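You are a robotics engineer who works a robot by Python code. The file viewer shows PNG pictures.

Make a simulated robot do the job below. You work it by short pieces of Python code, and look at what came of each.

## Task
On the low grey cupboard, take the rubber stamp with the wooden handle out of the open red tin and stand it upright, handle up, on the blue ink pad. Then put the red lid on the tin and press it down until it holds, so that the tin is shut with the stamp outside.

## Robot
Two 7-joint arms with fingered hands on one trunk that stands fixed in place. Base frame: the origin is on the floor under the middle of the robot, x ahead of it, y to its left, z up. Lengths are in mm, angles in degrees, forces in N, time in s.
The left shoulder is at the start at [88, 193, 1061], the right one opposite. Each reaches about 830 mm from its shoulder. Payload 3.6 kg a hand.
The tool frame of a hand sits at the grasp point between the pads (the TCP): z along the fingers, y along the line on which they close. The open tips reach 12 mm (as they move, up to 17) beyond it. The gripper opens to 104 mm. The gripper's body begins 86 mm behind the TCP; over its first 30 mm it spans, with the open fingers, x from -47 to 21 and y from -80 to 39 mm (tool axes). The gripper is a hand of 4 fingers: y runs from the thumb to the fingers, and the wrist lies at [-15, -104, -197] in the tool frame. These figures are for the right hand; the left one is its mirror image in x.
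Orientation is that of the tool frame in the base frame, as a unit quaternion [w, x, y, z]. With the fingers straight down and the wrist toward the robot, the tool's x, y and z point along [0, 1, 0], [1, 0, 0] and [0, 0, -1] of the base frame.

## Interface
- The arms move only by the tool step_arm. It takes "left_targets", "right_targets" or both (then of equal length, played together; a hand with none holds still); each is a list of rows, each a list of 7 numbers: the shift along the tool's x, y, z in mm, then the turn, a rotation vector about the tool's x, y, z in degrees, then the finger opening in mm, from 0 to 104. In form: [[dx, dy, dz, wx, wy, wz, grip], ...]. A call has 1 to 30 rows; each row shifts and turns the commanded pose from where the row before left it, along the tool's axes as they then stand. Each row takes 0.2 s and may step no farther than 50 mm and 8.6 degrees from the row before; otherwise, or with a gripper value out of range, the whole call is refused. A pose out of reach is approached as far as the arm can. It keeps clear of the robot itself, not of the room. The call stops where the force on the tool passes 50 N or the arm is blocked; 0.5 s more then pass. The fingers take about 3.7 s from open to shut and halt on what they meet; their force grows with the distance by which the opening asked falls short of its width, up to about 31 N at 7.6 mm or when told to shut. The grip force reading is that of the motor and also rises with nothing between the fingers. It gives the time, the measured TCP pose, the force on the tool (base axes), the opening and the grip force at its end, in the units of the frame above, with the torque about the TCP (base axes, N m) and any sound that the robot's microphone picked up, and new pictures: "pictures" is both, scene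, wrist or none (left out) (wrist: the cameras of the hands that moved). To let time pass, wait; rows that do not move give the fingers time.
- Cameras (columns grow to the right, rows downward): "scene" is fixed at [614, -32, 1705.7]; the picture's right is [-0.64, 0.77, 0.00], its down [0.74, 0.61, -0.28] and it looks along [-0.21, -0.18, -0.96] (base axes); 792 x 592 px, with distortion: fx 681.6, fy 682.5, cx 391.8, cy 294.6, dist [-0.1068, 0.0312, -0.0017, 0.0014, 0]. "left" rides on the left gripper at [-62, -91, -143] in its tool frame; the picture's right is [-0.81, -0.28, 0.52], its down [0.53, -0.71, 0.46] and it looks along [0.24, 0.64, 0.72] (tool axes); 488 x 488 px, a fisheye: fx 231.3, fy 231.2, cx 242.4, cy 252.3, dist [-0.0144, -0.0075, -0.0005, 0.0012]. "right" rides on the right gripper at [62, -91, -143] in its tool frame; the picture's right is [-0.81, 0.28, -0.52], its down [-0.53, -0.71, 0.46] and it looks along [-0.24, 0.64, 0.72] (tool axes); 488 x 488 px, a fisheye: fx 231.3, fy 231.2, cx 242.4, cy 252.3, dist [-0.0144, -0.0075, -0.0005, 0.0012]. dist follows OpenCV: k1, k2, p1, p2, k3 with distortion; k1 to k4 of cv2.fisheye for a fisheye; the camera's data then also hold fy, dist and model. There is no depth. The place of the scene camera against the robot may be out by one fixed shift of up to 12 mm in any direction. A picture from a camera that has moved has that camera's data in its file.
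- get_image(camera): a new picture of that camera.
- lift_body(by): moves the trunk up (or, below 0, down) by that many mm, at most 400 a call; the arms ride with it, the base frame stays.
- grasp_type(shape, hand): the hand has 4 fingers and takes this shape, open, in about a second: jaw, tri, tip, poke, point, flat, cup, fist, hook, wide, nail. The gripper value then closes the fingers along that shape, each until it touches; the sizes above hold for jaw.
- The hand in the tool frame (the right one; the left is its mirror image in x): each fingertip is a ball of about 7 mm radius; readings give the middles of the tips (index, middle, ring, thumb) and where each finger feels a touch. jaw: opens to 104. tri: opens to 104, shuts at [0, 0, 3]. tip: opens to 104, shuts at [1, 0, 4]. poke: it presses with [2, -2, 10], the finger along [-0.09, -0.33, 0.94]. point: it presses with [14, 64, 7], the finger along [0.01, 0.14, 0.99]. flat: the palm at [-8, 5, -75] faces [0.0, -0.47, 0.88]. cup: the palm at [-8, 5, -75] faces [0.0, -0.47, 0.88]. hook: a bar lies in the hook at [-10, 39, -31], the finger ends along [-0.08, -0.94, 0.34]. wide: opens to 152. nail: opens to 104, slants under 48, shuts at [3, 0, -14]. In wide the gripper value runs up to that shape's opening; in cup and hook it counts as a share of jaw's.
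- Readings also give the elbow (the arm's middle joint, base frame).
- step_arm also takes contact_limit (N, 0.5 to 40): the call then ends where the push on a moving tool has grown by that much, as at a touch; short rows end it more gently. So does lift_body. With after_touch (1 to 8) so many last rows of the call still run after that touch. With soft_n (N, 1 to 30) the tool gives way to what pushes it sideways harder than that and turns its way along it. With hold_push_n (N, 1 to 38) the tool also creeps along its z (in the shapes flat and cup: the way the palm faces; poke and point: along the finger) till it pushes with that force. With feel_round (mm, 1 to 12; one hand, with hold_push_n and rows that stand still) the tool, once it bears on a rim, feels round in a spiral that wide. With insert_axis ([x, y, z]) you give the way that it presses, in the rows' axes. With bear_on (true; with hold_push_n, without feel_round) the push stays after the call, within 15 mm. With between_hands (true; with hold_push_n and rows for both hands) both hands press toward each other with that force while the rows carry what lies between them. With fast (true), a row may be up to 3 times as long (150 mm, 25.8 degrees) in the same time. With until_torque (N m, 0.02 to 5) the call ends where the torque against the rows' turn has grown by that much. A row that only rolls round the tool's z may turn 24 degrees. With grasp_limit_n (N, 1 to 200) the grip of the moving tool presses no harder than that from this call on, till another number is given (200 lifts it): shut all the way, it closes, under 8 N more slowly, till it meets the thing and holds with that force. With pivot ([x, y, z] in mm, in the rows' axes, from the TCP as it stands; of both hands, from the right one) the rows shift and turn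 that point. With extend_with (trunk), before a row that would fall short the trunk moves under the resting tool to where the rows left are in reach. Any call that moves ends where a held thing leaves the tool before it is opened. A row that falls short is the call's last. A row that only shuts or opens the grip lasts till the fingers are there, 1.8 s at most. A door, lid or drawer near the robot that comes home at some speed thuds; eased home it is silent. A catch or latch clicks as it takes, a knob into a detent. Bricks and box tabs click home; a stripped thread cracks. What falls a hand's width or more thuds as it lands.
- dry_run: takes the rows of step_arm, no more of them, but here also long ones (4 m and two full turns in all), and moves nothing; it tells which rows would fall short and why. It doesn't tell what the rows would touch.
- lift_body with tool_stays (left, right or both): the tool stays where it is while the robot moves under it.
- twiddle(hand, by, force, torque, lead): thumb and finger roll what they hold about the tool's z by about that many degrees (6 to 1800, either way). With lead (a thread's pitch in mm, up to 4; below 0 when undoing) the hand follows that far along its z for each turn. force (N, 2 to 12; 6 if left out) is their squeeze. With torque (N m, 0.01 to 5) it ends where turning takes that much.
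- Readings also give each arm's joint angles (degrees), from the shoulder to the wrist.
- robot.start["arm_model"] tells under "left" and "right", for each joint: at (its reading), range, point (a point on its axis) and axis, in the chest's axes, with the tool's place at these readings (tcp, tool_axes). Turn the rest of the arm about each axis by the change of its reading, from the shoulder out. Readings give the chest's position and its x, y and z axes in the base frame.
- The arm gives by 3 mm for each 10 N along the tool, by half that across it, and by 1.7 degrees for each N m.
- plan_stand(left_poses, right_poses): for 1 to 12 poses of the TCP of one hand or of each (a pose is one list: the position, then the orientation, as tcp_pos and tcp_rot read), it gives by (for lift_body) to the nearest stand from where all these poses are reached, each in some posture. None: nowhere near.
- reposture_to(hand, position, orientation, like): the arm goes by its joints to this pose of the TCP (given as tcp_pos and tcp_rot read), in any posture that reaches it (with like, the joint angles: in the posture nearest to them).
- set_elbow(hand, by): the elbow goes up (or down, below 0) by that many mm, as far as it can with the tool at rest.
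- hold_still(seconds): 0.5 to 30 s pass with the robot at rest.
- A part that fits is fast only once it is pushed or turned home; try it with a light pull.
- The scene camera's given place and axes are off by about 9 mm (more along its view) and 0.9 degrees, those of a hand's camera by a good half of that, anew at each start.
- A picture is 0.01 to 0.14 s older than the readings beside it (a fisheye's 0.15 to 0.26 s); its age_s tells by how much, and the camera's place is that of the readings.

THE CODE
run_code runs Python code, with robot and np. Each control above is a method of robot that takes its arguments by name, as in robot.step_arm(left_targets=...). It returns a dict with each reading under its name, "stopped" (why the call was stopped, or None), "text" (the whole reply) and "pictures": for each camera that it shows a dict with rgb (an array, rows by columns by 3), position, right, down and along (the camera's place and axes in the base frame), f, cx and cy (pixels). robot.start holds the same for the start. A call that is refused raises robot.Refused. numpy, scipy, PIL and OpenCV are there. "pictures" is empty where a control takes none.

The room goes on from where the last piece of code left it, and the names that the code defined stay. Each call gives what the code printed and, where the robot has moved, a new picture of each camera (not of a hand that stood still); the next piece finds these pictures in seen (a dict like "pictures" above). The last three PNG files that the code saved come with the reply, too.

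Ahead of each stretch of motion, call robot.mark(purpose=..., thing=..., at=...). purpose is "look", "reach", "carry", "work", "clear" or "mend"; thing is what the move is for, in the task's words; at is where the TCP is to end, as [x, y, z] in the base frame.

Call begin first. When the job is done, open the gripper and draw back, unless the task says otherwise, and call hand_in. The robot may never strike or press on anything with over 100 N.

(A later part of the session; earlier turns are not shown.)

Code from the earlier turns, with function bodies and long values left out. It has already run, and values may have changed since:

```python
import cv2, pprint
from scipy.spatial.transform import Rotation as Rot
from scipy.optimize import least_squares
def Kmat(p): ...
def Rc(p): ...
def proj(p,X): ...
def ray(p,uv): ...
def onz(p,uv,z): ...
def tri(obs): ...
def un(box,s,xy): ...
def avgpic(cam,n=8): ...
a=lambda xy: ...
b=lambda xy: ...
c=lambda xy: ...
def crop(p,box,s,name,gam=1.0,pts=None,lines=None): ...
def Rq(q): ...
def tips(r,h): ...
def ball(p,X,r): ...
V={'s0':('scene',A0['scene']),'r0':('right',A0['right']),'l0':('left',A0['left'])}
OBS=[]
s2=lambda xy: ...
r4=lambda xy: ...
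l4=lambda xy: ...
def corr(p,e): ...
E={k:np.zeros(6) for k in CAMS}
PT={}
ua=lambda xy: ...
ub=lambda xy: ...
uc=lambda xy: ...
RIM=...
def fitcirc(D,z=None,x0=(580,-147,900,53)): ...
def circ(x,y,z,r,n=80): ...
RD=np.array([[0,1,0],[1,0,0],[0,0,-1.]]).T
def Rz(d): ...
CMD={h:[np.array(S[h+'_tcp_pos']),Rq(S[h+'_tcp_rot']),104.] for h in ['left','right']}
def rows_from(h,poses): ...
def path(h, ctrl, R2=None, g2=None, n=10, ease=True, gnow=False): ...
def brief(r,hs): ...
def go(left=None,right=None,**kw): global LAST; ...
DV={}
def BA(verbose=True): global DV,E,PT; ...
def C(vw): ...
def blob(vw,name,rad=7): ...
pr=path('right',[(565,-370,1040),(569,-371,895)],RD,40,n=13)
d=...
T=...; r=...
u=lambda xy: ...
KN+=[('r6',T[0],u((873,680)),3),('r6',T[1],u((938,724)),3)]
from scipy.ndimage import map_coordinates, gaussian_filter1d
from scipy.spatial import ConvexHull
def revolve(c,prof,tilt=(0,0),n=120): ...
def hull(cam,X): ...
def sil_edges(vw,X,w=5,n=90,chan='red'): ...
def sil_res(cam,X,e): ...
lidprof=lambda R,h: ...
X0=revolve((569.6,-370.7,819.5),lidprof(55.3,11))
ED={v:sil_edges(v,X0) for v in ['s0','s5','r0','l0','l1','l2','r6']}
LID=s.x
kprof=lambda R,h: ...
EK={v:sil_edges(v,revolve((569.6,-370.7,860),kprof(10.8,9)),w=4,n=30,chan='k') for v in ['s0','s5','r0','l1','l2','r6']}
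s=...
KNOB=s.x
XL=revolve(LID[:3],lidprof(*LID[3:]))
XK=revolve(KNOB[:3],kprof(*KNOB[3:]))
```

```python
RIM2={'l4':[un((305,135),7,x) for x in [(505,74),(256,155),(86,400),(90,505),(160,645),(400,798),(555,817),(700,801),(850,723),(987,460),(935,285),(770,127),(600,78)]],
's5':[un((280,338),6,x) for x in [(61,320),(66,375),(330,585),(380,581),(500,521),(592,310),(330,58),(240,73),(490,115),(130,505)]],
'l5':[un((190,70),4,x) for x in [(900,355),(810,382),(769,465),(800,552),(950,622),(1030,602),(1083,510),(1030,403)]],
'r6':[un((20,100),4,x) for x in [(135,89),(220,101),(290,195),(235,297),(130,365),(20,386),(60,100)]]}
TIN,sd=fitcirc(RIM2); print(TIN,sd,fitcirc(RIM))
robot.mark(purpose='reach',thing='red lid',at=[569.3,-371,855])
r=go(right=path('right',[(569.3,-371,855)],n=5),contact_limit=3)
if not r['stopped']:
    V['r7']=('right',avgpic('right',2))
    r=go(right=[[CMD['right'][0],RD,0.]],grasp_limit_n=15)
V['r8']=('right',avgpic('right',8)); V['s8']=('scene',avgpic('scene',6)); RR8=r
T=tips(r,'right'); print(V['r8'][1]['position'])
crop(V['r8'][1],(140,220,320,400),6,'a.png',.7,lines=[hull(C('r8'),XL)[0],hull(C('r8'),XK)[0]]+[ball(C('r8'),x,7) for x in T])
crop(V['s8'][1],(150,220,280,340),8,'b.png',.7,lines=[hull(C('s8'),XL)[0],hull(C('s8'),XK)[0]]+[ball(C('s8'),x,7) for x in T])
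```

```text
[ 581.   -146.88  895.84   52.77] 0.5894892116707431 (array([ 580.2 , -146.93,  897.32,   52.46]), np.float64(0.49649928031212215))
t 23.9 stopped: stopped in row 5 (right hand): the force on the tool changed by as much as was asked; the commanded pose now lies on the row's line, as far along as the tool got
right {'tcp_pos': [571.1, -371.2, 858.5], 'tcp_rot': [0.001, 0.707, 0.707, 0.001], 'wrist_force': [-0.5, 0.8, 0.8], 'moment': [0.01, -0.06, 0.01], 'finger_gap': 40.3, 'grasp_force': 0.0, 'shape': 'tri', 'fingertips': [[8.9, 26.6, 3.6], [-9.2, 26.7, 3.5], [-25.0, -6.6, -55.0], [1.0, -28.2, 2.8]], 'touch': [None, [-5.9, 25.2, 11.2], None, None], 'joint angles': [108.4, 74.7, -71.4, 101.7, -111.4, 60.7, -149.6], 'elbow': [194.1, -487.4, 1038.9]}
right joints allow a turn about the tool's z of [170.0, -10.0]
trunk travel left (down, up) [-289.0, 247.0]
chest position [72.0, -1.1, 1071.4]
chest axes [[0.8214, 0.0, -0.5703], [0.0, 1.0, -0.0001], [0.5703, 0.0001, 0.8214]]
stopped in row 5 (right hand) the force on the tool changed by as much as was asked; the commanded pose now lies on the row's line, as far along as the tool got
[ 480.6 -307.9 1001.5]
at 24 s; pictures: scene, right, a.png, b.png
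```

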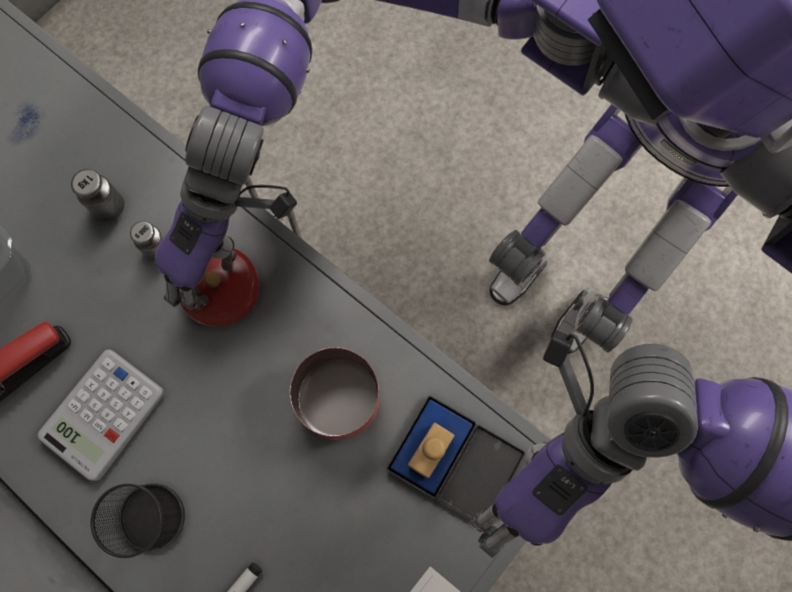

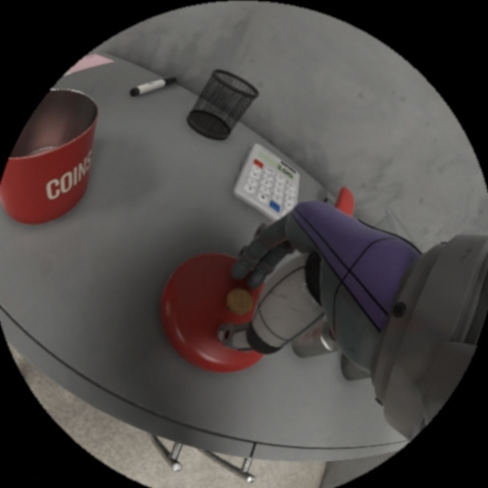

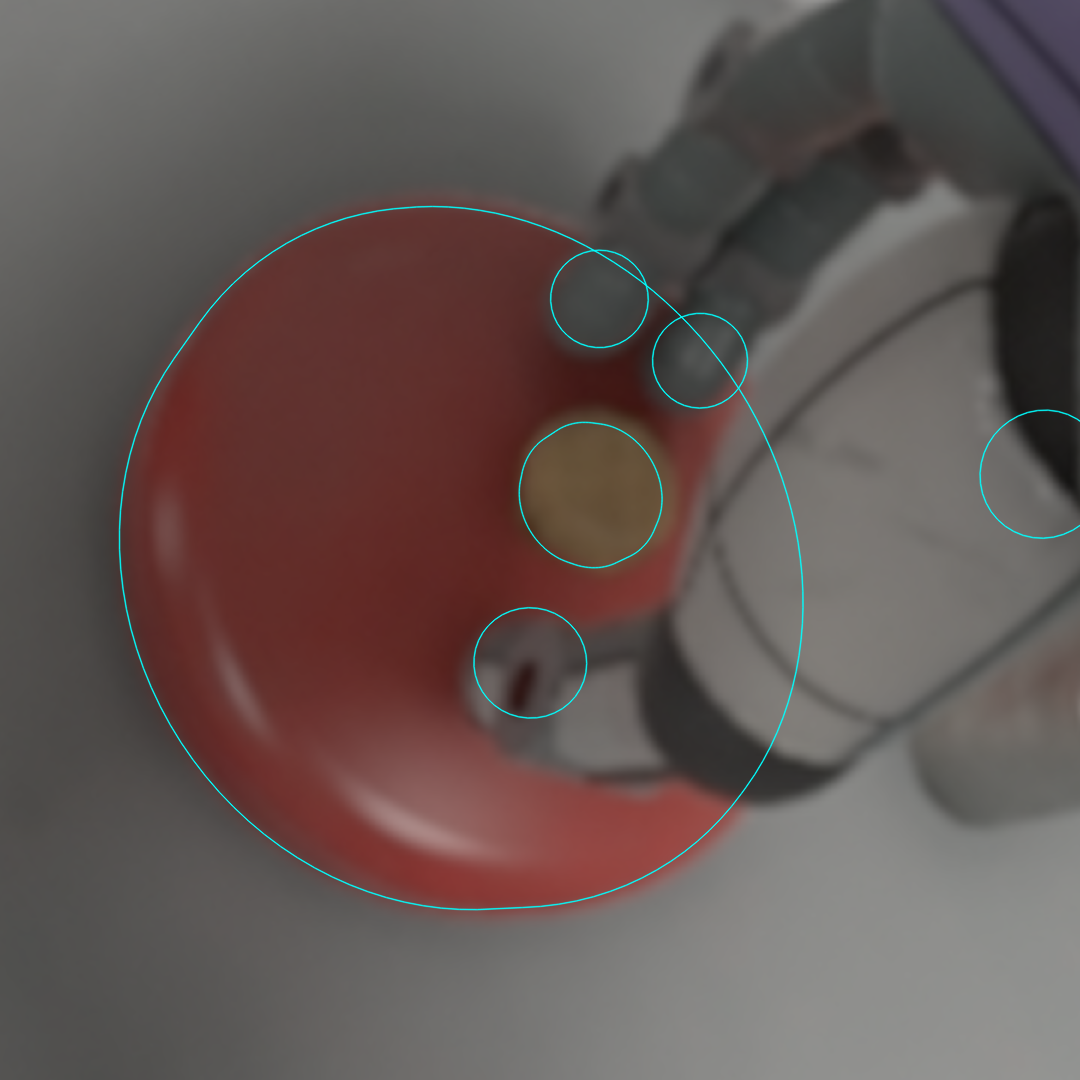

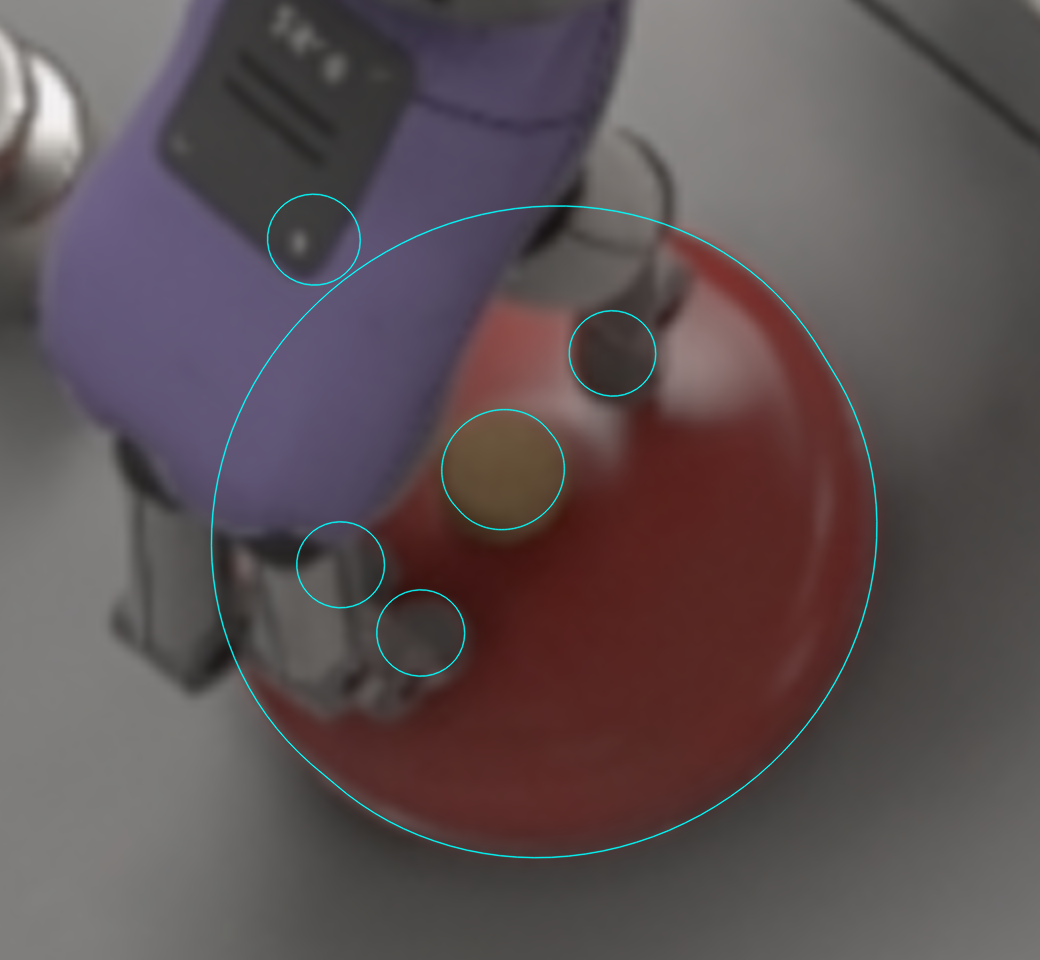

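```python
def locate(vw,extra=None,pts=None,show=True):
    # per-view pose correction from the key marks and extra residuals
    DV[vw]=np.zeros(6)
    ob=[(PT[n],blob(vw,n,8)) for n in (['red','blue'] if pts is None else pts)]
    def res(d):
        q=corr(V[vw][1],E[V[vw][0]]+d)
        r=[(proj(q,X)[0]-uv)/.3 for X,uv in ob]+[d/[1.5,1.5,1.5,.1,.1,.1]]
        if extra: r.append(extra(q))
        return np.concatenate(r)
    s=least_squares(res,np.zeros(6),loss='soft_l1'); DV[vw]=s.x
    if show: print(vw,'shift',Rc(V[vw][1])@s.x[:3],s.x[3:],'cam',C(vw)['position'],'rms',s.fun.std())
e8=sil_edges('r8',XL)
locate('r8',lambda q:sil_res(q,XL,e8)/1.5)
print(C('r6')['position'])
ti=tri([(C('r8'),un((140,220),6,(592,302))),(C('s8'),un((150,220),8,(428,633)))]); print('index tip',ti)
print('stem base',[ (z,onz(C('l2'),un((430,160),22,(515,622)),z)) for z in (838,840,842,844)])
```

```text
r8 shift [ 1.11  0.1  -2.94] [-0.07 -0.02  0.02] cam [ 482.4  -307.28 1004.03] rms 0.5848906016059
[ 481.35 -308.53 1044.63]
index tip (array([ 596.89, -361.63,  852.74]), [array([0.5, 0.2]), array([0.3, 0.2])])
stem base [(838, array([[ 570.87, -373.3 ,  838.  ]])), (840, array([[ 569.97, -371.51,  840.  ]])), (842, array([[ 569.07, -369.73,  842.  ]])), (844, array([[ 568.17, -367.95,  844.  ]]))]
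at 24 s; pictures: none, as the robot has not moved
```

```python
CMD['right'][0]=np.array([569.3,-371,856.])
robot.mark(purpose='reach',thing='red lid',at=[569.3,-371,857])
r=go(right=[[np.array([569.3,-371,856.8]),RD,0.],[np.array([569.3,-371,856.8]),RD,0.]],grasp_limit_n=15)
V['r9']=('right',avgpic('right',8)); V['s9']=('scene',avgpic('scene',6)); RR9=r
T=tips(r,'right'); print(V['r9'][1]['position'])
e9=sil_edges('r9',XL); locate('r9',lambda q:sil_res(q,XL,e9)/1.5)
crop(V['r9'][1],(140,220,320,400),6,'a.png',.7,lines=[hull(C('r9'),XL)[0],hull(C('r9'),XK)[0]])
crop(V['s9'][1],(150,220,280,340),8,'b.png',.7,lines=[hull(C('s9'),XL)[0],hull(C('s9'),XK)[0]])
```

```text
t 26.4 stopped: None
right {'tcp_pos': [571.1, -371.1, 858.7], 'tcp_rot': [0.0, 0.707, 0.707, 0.0], 'wrist_force': [0.5, -0.9, 0.0], 'moment': [0.0, 0.0, 0.01], 'finger_gap': 16.8, 'grasp_force': 15.3, 'shape': 'tri', 'fingertips': [[9.0, 18.3, 2.8], [-9.2, 16.4, 3.0], [-25.8, -7.5, -63.5], [0.0, -9.7, 2.3]], 'touch': [[6.4, 15.9, 4.2], [-6.6, 13.3, 0.7], None, [1.9, -6.8, 2.8]], 'joint angles': [108.5, 74.7, -71.4, 101.7, -111.3, 60.8, -149.7], 'elbow': [194.1, -487.4, 1038.9]}
right joints allow a turn about the tool's z of [170.0, -10.0]
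trunk travel left (down, up) [-289.0, 247.0]
chest position [72.2, -1.2, 1071.4]
chest axes [[0.8213, 0.0, -0.5705], [0.0, 1.0, 0.0], [0.5705, 0.0, 0.8213]]
[ 480.9 -308.  1001.8]
r9 shift [-3.84  0.14  0.02] [-0.03 -0.06 -0.05] cam [ 477.75 -307.35 1007.28] rms 0.7944931271438355
at 26 s; pictures: scene, right, a.png, b.png
```

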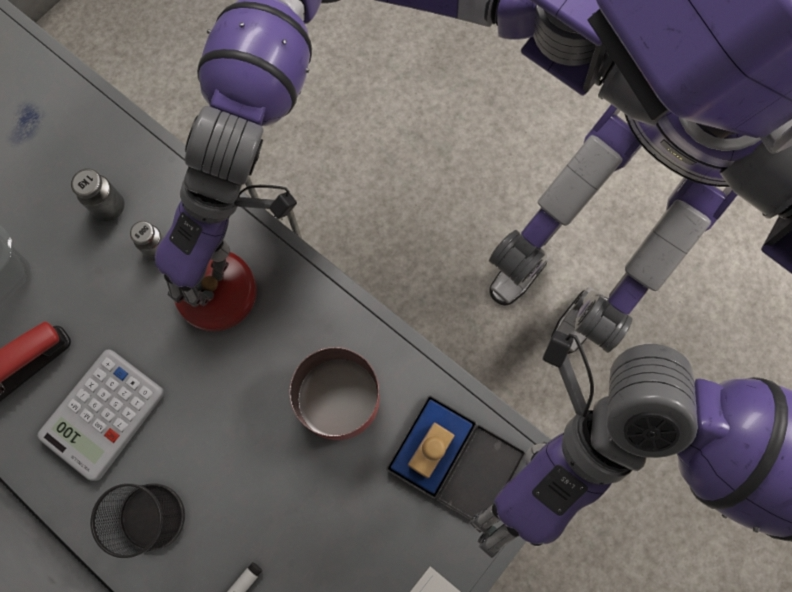

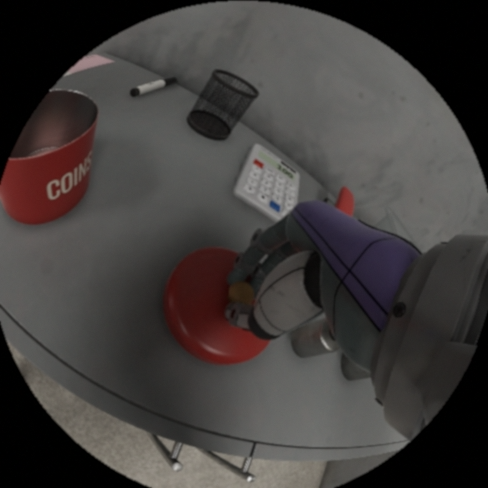

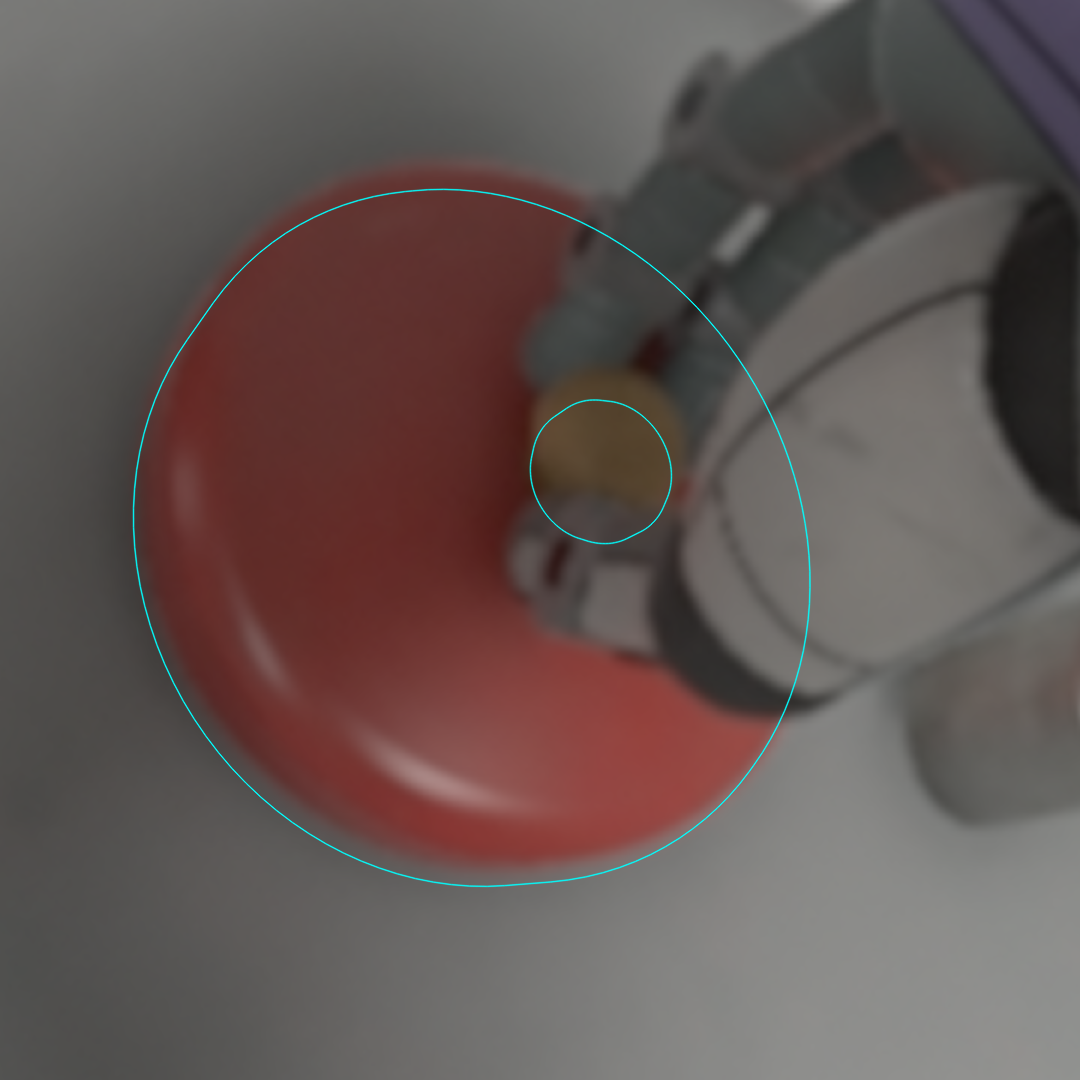

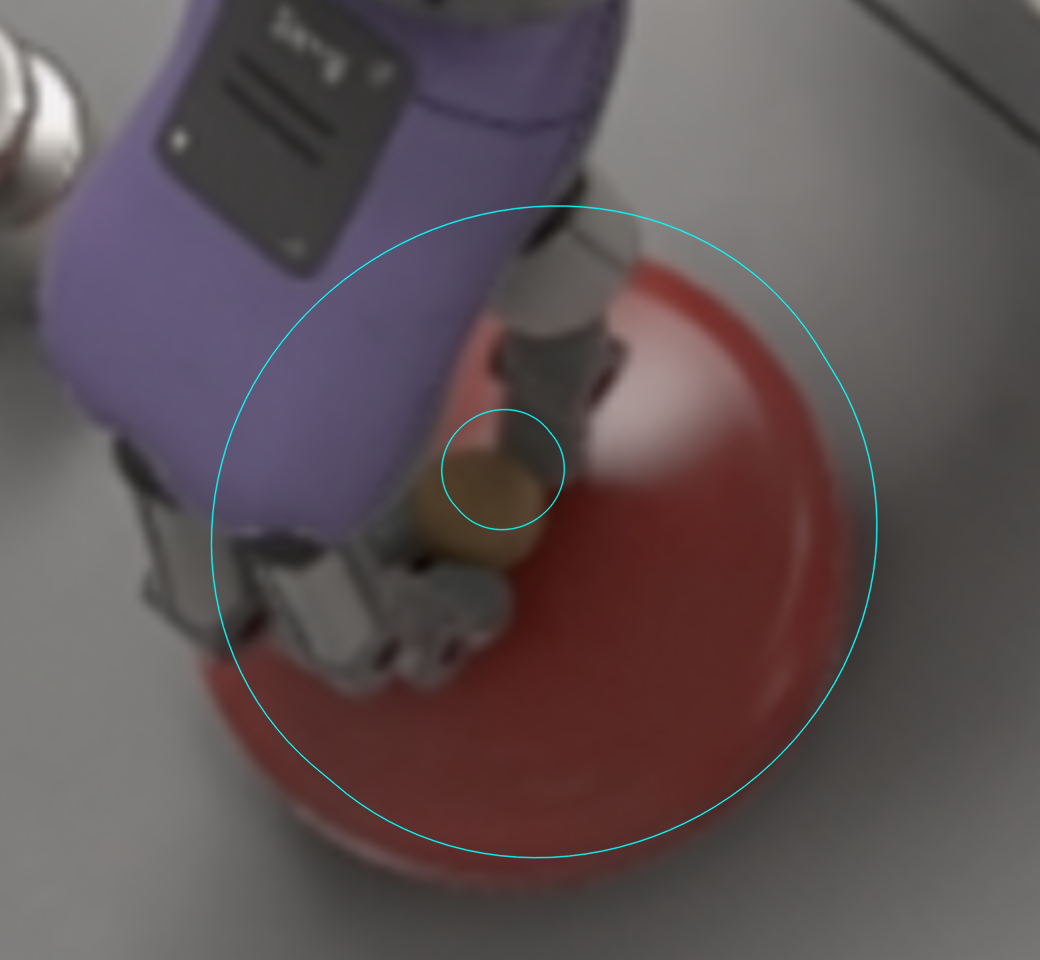

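```python
DV['r9']=DV['r8'].copy()
print([blob('r9',n,8)-blob('r8',n,8) for n in ['red','blue']])
PROF=lidprof(*LID[3:]); KP=[(z+KNOB[2]-LID[2],r) for z,r in kprof(10.2,KNOB[4])]
def fitlid(views,x0,tilt=True,its=2):
    x=np.array(x0,float)
    for it in range(its):
        ed={v:sil_edges(v,revolve(x[:3],PROF,x[3:]),w=7 if it==0 else 4.5) for v in views}; ed={v:e for v,e in ed.items() if len(e)}
        s=least_squares(lambda y:np.concatenate([sil_res(C(v),revolve(x[:3]+y[:3]-10,PROF,x[3:]+y[3:]-10),e) for v,e in ed.items()]+[(x[3:]+y[3:]-10)*(0.02 if tilt else 300)]),np.full(5,10.),loss='soft_l1',f_scale=.3,diff_step=1e-3)
        x=x+s.x-10
    print('lid',x,'rms',s.fun.std(),{v:len(e) for v,e in ed.items()}); return x,ed
fitlid(['r8','s8'],[570,-371,814.5,0,0]);fitlid(['r8','s8'],[570,-371,814.5,0,0],False)
fitlid(['r9','s9'],[577,-371,814.5,0,0],False)
L9,ed=fitlid(['r9','s9'],[577,-371,814.5,0,0])
def showlid(v,x,box,s,name,ed=None,more=[]):
    crop(V[v][1],box,s,name,.7,pts=None if ed is None else ed.get(v),lines=[hull(C(v),revolve(x[:3],PROF,x[3:]))[0],hull(C(v),revolve(x[:3],KP,x[3:]))[0]]+[proj(C(v),m) for m in more])
showlid('r9',L9,(140,220,320,400),6,'a.png',ed); showlid('s9',L9,(150,220,280,340),8,'b.png',ed)
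```

```text
[array([0.12, 0.03]), array([ 0.01, -0.06])]
lid [ 569.89 -371.    814.29    0.36    0.88] rms 0.34623218346815204 {'r8': 42, 's8': 14}
lid [ 570.05 -371.15  814.02   -0.      0.  ] rms 0.37817480180491947 {'r8': 42, 's8': 14}
lid [ 577.25 -370.33  814.48   -0.      0.  ] rms 0.2942132529706846 {'r9': 44, 's9': 22}
lid [ 577.17 -370.3   814.66   -0.57    0.49] rms 0.28984531310633865 {'r9': 44, 's9': 22}
at 26 s; pictures: a.png, b.png
```

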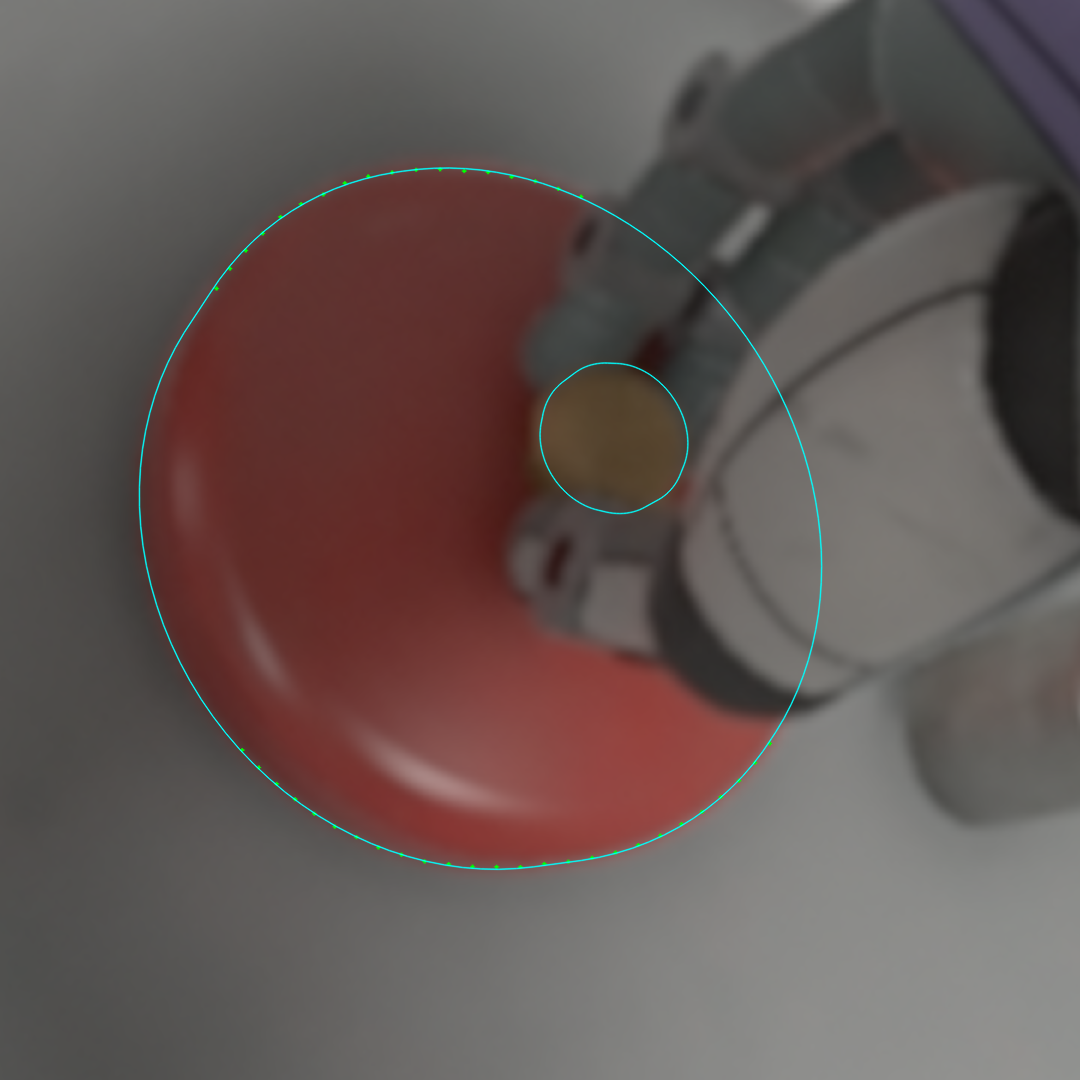

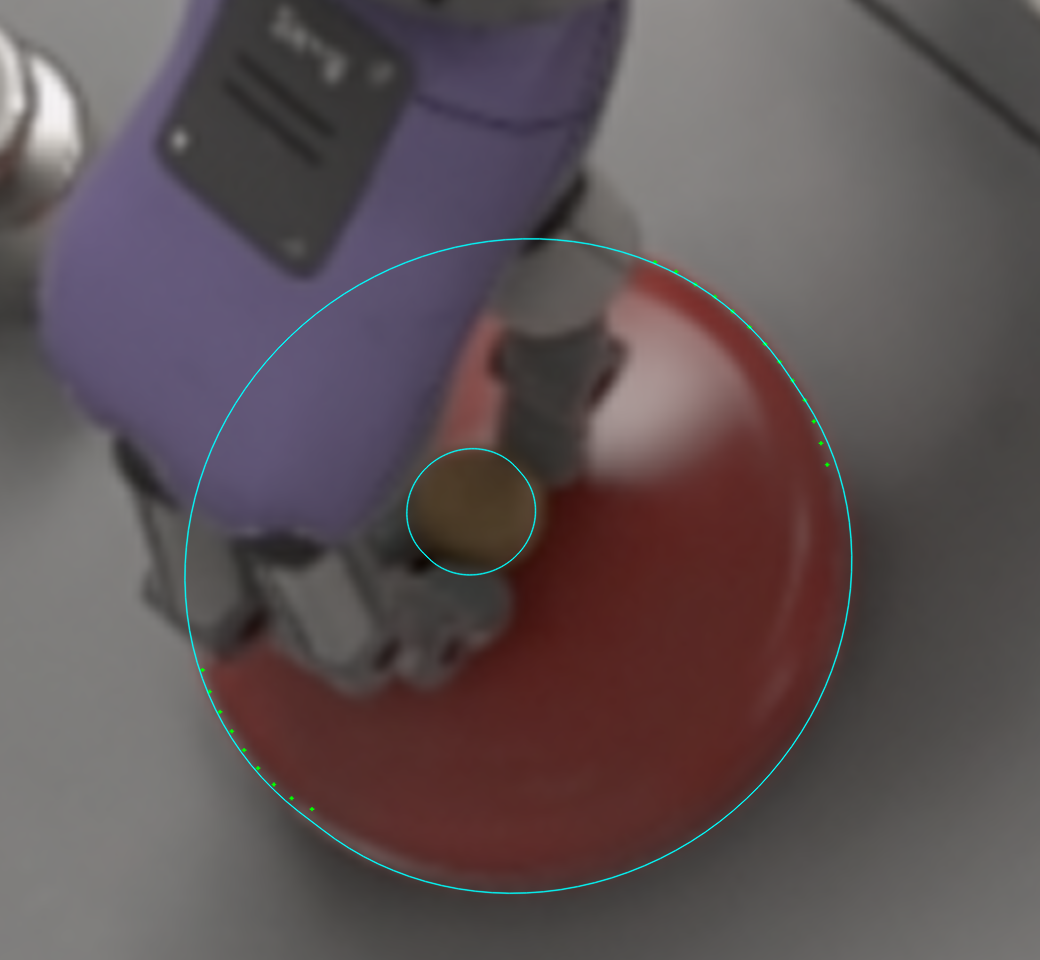

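```python
ctrl=[(569.3,-371,975),(570,-350,990),(573.1,-147.6,995),(573.1,-147.6,949)]
p0=CMD['right'][0].copy(); worst=1e9
for p,R,g in path('right',ctrl,n=200):
    c_=L9[:3]+p-p0; worst=min(worst,np.hypot(max(0,np.hypot(c_[0]-581,c_[1]+147)-108.5),max(0,c_[2]-896.5)))
pr=path('right',ctrl,n=15); print(worst,np.array([p[0] for p in pr]))
if worst>9:
    robot.mark(purpose='carry',thing='red lid',at=[573.1,-147.6,928])
    r=go(right=pr); RR10=r
    V['r10']=('right',avgpic('right',8)); V['s10']=('scene',avgpic('scene',8)); V['l10']=('left',avgpic('left',8))
    print(V['r10'][1]['position'],V['l10'][1]['position'],V['l5'][1]['position'])
    crop(V['r10'][1],(140,220,320,400),6,'a.png',.7)
    crop(V['s10'][1],(270,330,400,455),8,'b.png',.7)
    crop(V['l10'][1],(365,125,488,270),8,'c.png',.7)
```

```text
10.364056939389457 [[ 569.3  -370.93  866.85]
 [ 569.31 -370.48  881.68]
 [ 569.35 -368.88  900.48]
 [ 569.46 -364.31  922.15]
 [ 569.68 -353.38  944.24]
 [ 570.04 -333.78  961.96]
 [ 570.49 -308.44  972.91]
 [ 570.96 -281.    978.65]
 [ 571.42 -253.41  980.85]
 [ 571.85 -226.84  980.48]
 [ 572.24 -202.22  978.  ]
 [ 572.59 -180.5   973.56]
 [ 572.86 -162.82  967.07]
 [ 573.05 -151.04  958.24]
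 [ 573.1  -147.6   949.  ]]
t 29.9 stopped: None
right {'tcp_pos': [575.1, -146.8, 949.6], 'tcp_rot': [0.0, 0.707, 0.707, 0.0], 'wrist_force': [-0.1, -0.4, -1.5], 'moment': [0.0, 0.0, -0.01], 'finger_gap': 15.3, 'grasp_force': 14.5, 'shape': 'tri', 'fingertips': [[9.7, 17.0, 3.5], [-8.5, 14.7, 3.0], [-25.3, -4.2, -66.2], [0.0, -9.7, 2.3]], 'touch': [[6.2, 15.9, 4.0], [-8.1, 13.6, 1.0], None, [1.2, -6.6, 2.2]], 'joint angles': [122.2, 45.8, -70.4, 110.1, -118.5, 89.5, -120.3], 'elbow': [328.6, -398.2, 1059.3]}
right joints allow a turn about the tool's z of [140.0, -40.0]
trunk travel left (down, up) [-289.0, 247.0]
chest position [72.2, -1.3, 1071.6]
chest axes [[0.8214, 0.0001, -0.5704], [0.0, 1.0, 0.0001], [0.5704, -0.0001, 0.8214]]
[ 483.1  -85.6 1093.2] [ 453.5   14.5 1117.7] [ 453.9   15.9 1117.6]
at 30 s; pictures: scene, right, a.png, b.png, c.png
```

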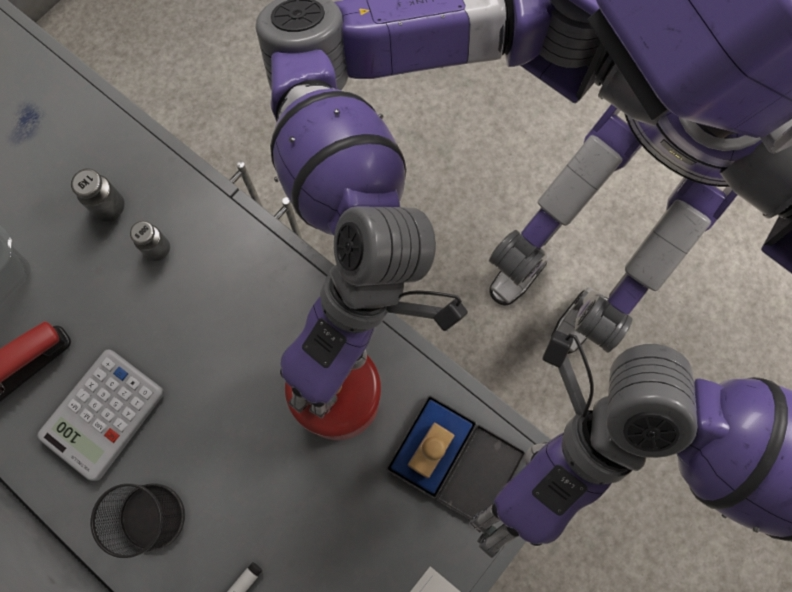

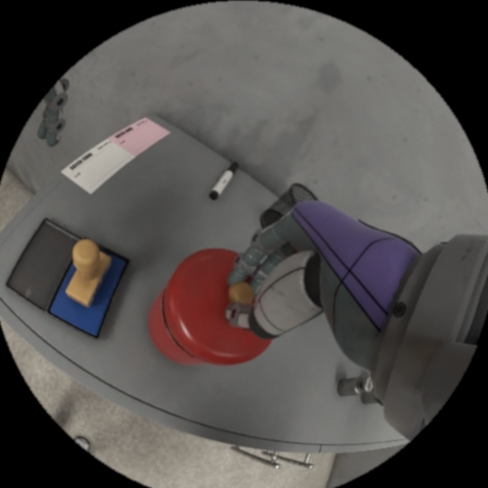

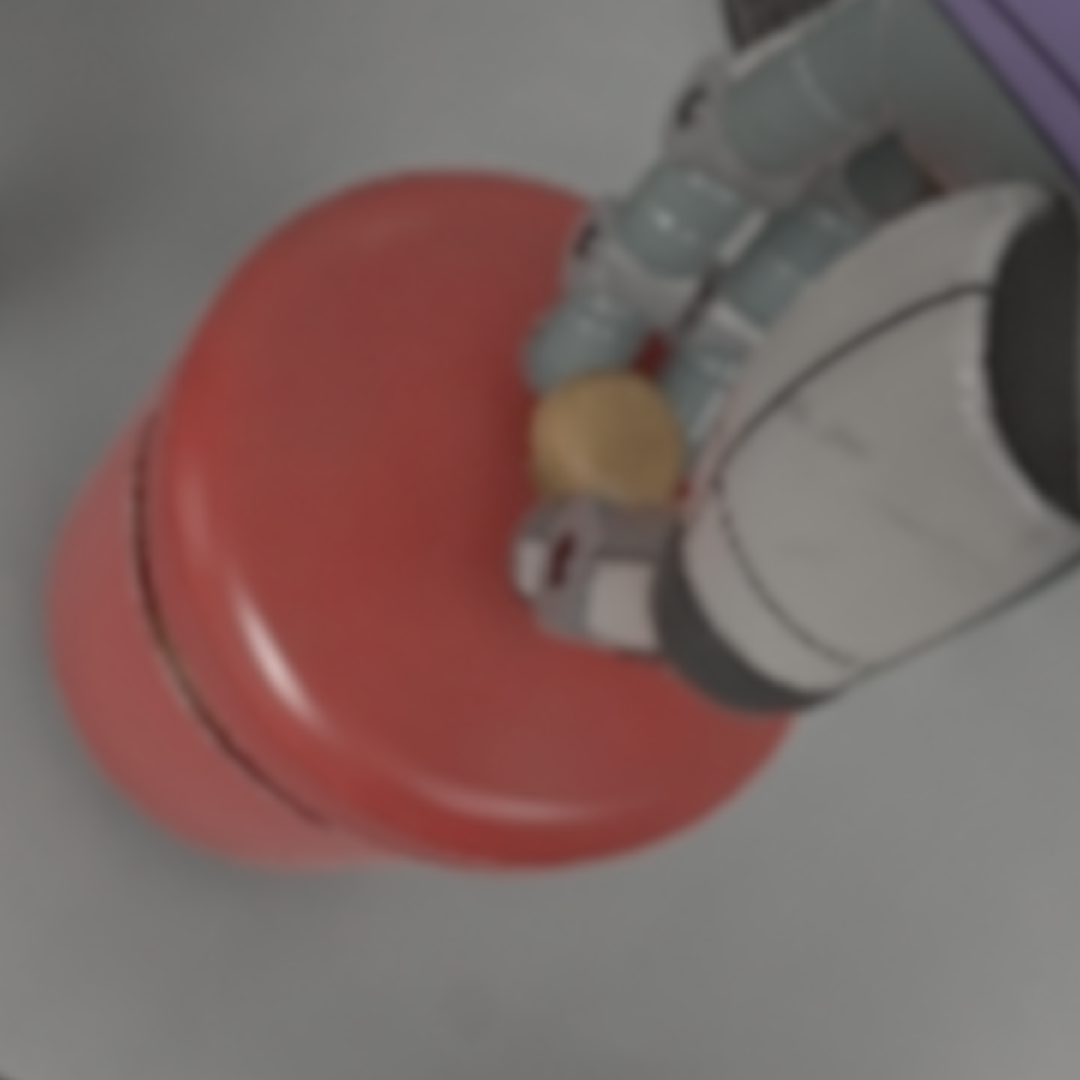

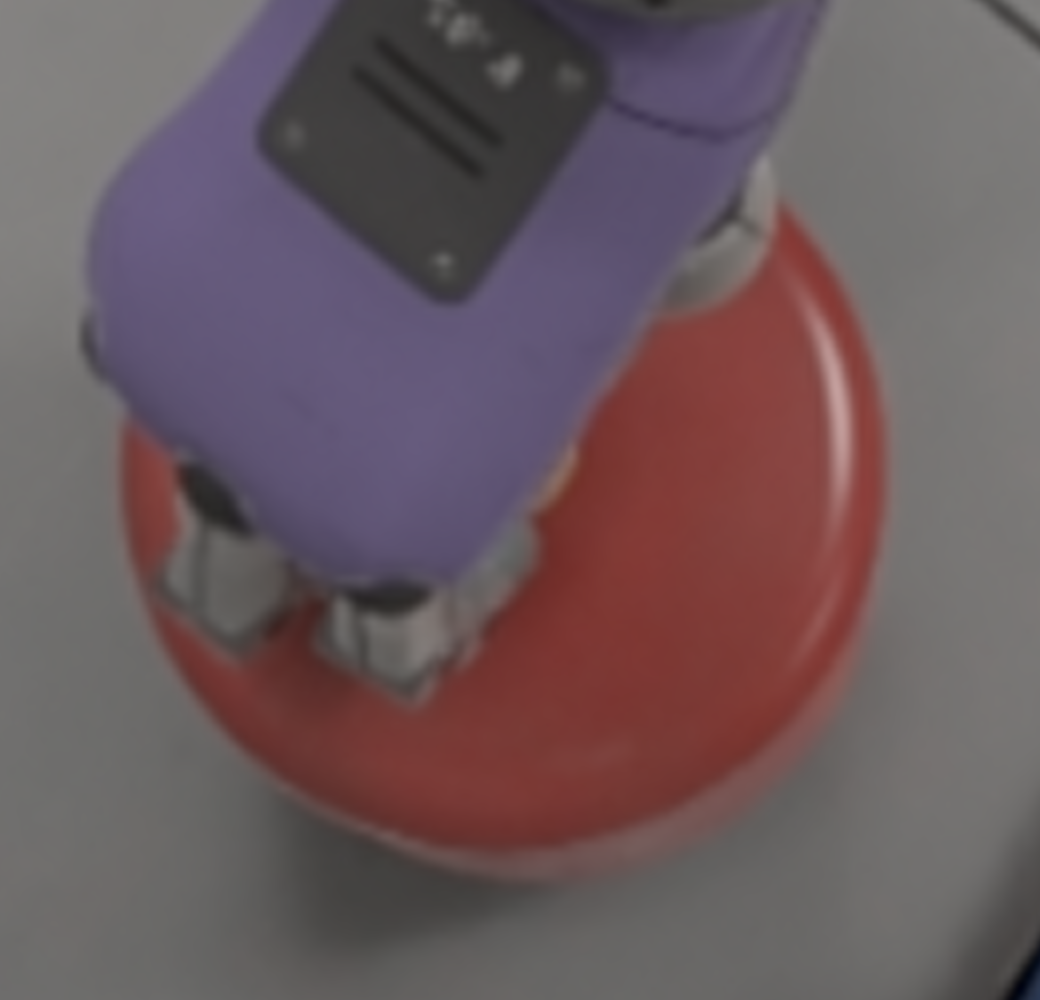

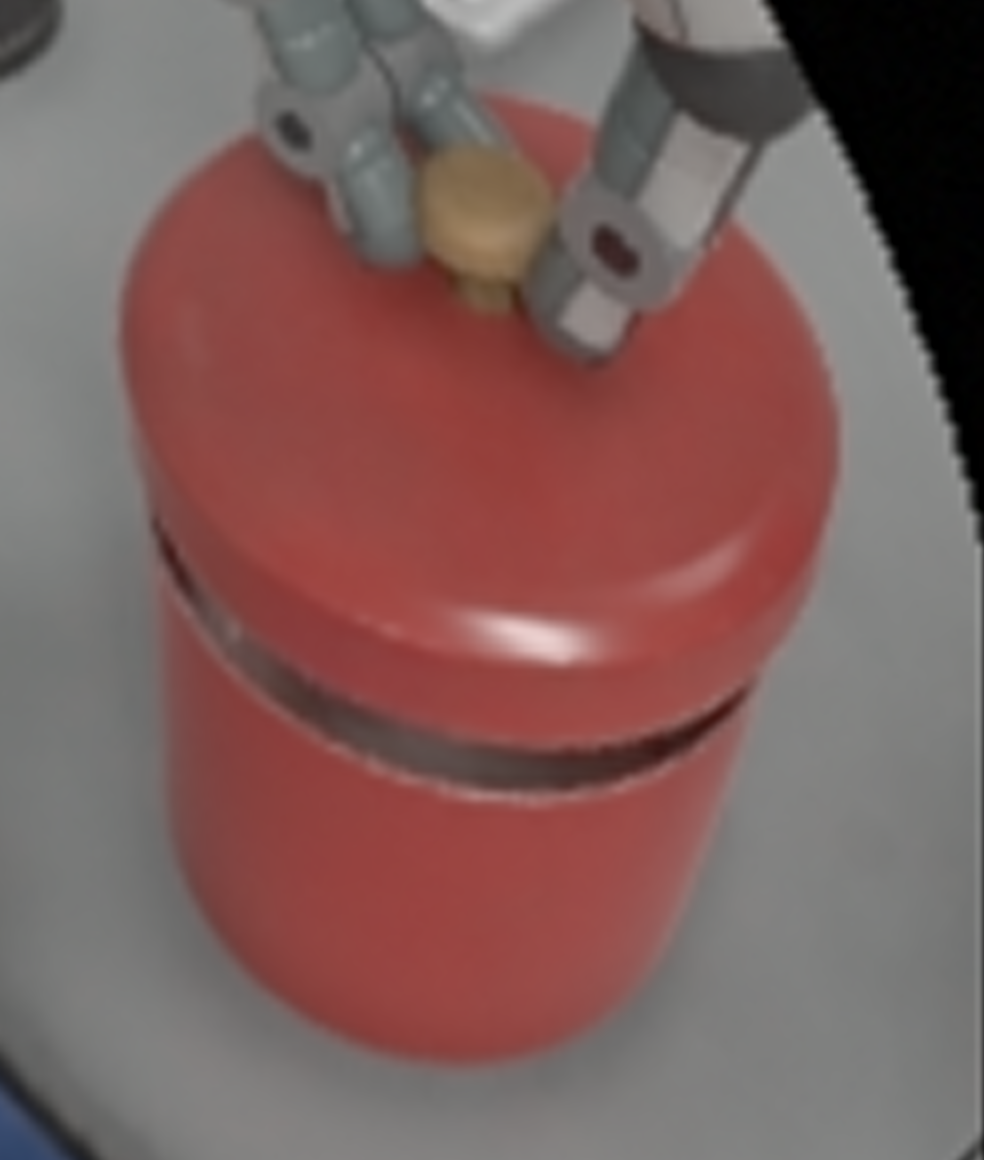

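```python
def shift(a_,b_,box):
    A=V[a_][1]['f32'][box[1]:box[3],box[0]:box[2]].mean(2).astype(np.float32); B=V[b_][1]['f32'][box[1]:box[3],box[0]:box[2]].mean(2).astype(np.float32)
    return cv2.findTransformECC(A,B,np.eye(2,3,dtype=np.float32),cv2.MOTION_TRANSLATION)[1][:,2]
print('left moved px',shift('l5','l10',(270,240,405,380)),shift('l5','l10',(280,80,372,170)))
def asl5(v):
    p=dict(V['l5'][1]); p['f32']=V[v][1]['f32']; p['rgb']=V[v][1]['rgb']; V[v]=('left',p); DV[v]=DV['l5']
asl5('l10')
T2,sd=fitcirc({k:RIM2[k] for k in ['s5','l5']}); print('tin',T2,sd)
def fitlid2(views,x0,extra,keep,its=2,tw=.02):
    x=np.array(x0,float)
    for it in range(its):
        ed={v:sil_edges(v,revolve(x[:3],PROF,x[3:]),w=4.5) for v in views}
        ed={v:np.array([q for q in e if keep[v](q)]+extra.get(v,[])) for v,e in ed.items()}
        s=least_squares(lambda y:np.concatenate([sil_res(C(v),revolve(x[:3]+y[:3]-10,PROF,x[3:]+y[3:]-10),e) for v,e in ed.items()]+[(x[3:]+y[3:]-10)*tw]),np.full(5,10.),loss='soft_l1',f_scale=.3,diff_step=1e-3)
        x=x+s.x-10
    print('lid',x,'rms',s.fun.std(),{v:len(e) for v,e in ed.items()}); return x,ed
ex={'l10':[un((365,125),8,x) for x in [(550,748),(450,738),(350,703),(260,645),(200,575),(650,735),(720,700)]],'s10':[un((270,330),8,x) for x in [(510,850),(620,832),(720,785),(790,722)]]}
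kp={'l10':lambda q:q[1]<175+(q[0]-380)*.27,'s10':lambda q:q[1]<422-(q[0]-298)*.25}
fitlid2(['l10','s10'],[581,-147,906.5,0,0],ex,kp,tw=300)
L10,ed=fitlid2(['l10','s10'],[581,-147,906.5,0,0],ex,kp)
rim=circ(*T2)
showlid('l10',L10,(365,125,488,270),8,'c.png',ed,[rim]); showlid('s10',L10,(270,330,400,455),8,'b.png',ed,[rim])
# lid in the hand, against its pose at the grip
p=dict(V['r9'][1]); p['f32']=V['r10'][1]['f32']; V['tmp']=('right',p); DV['tmp']=DV['r9']
fitlid2(['tmp'],L9,{'tmp':[un((140,220),6,x) for x in [(146,540),(160,620),(235,750),(310,812)]]},{'tmp':lambda q:q[1]<280 or q[0]>210})
showlid('tmp',L9,(140,220,320,400),6,'a.png')
```

```text
left moved px [ 1.8  -0.95] [ 1.09 -0.79]
tin [ 580.82 -146.96  895.36   52.53] 0.4015654180401241
lid [ 578.83 -148.59  913.06   -0.      0.  ] rms 0.6092873728511677 {'l10': 42, 's10': 24}
lid [ 579.05 -148.57  913.01   -1.83    0.71] rms 0.5215577546249591 {'l10': 42, 's10': 24}
lid [ 577.44 -371.59  815.06   -2.82   -1.26] rms 0.2482181712230955 {'tmp': 42}
at 30 s; pictures: c.png, b.png, a.png
```

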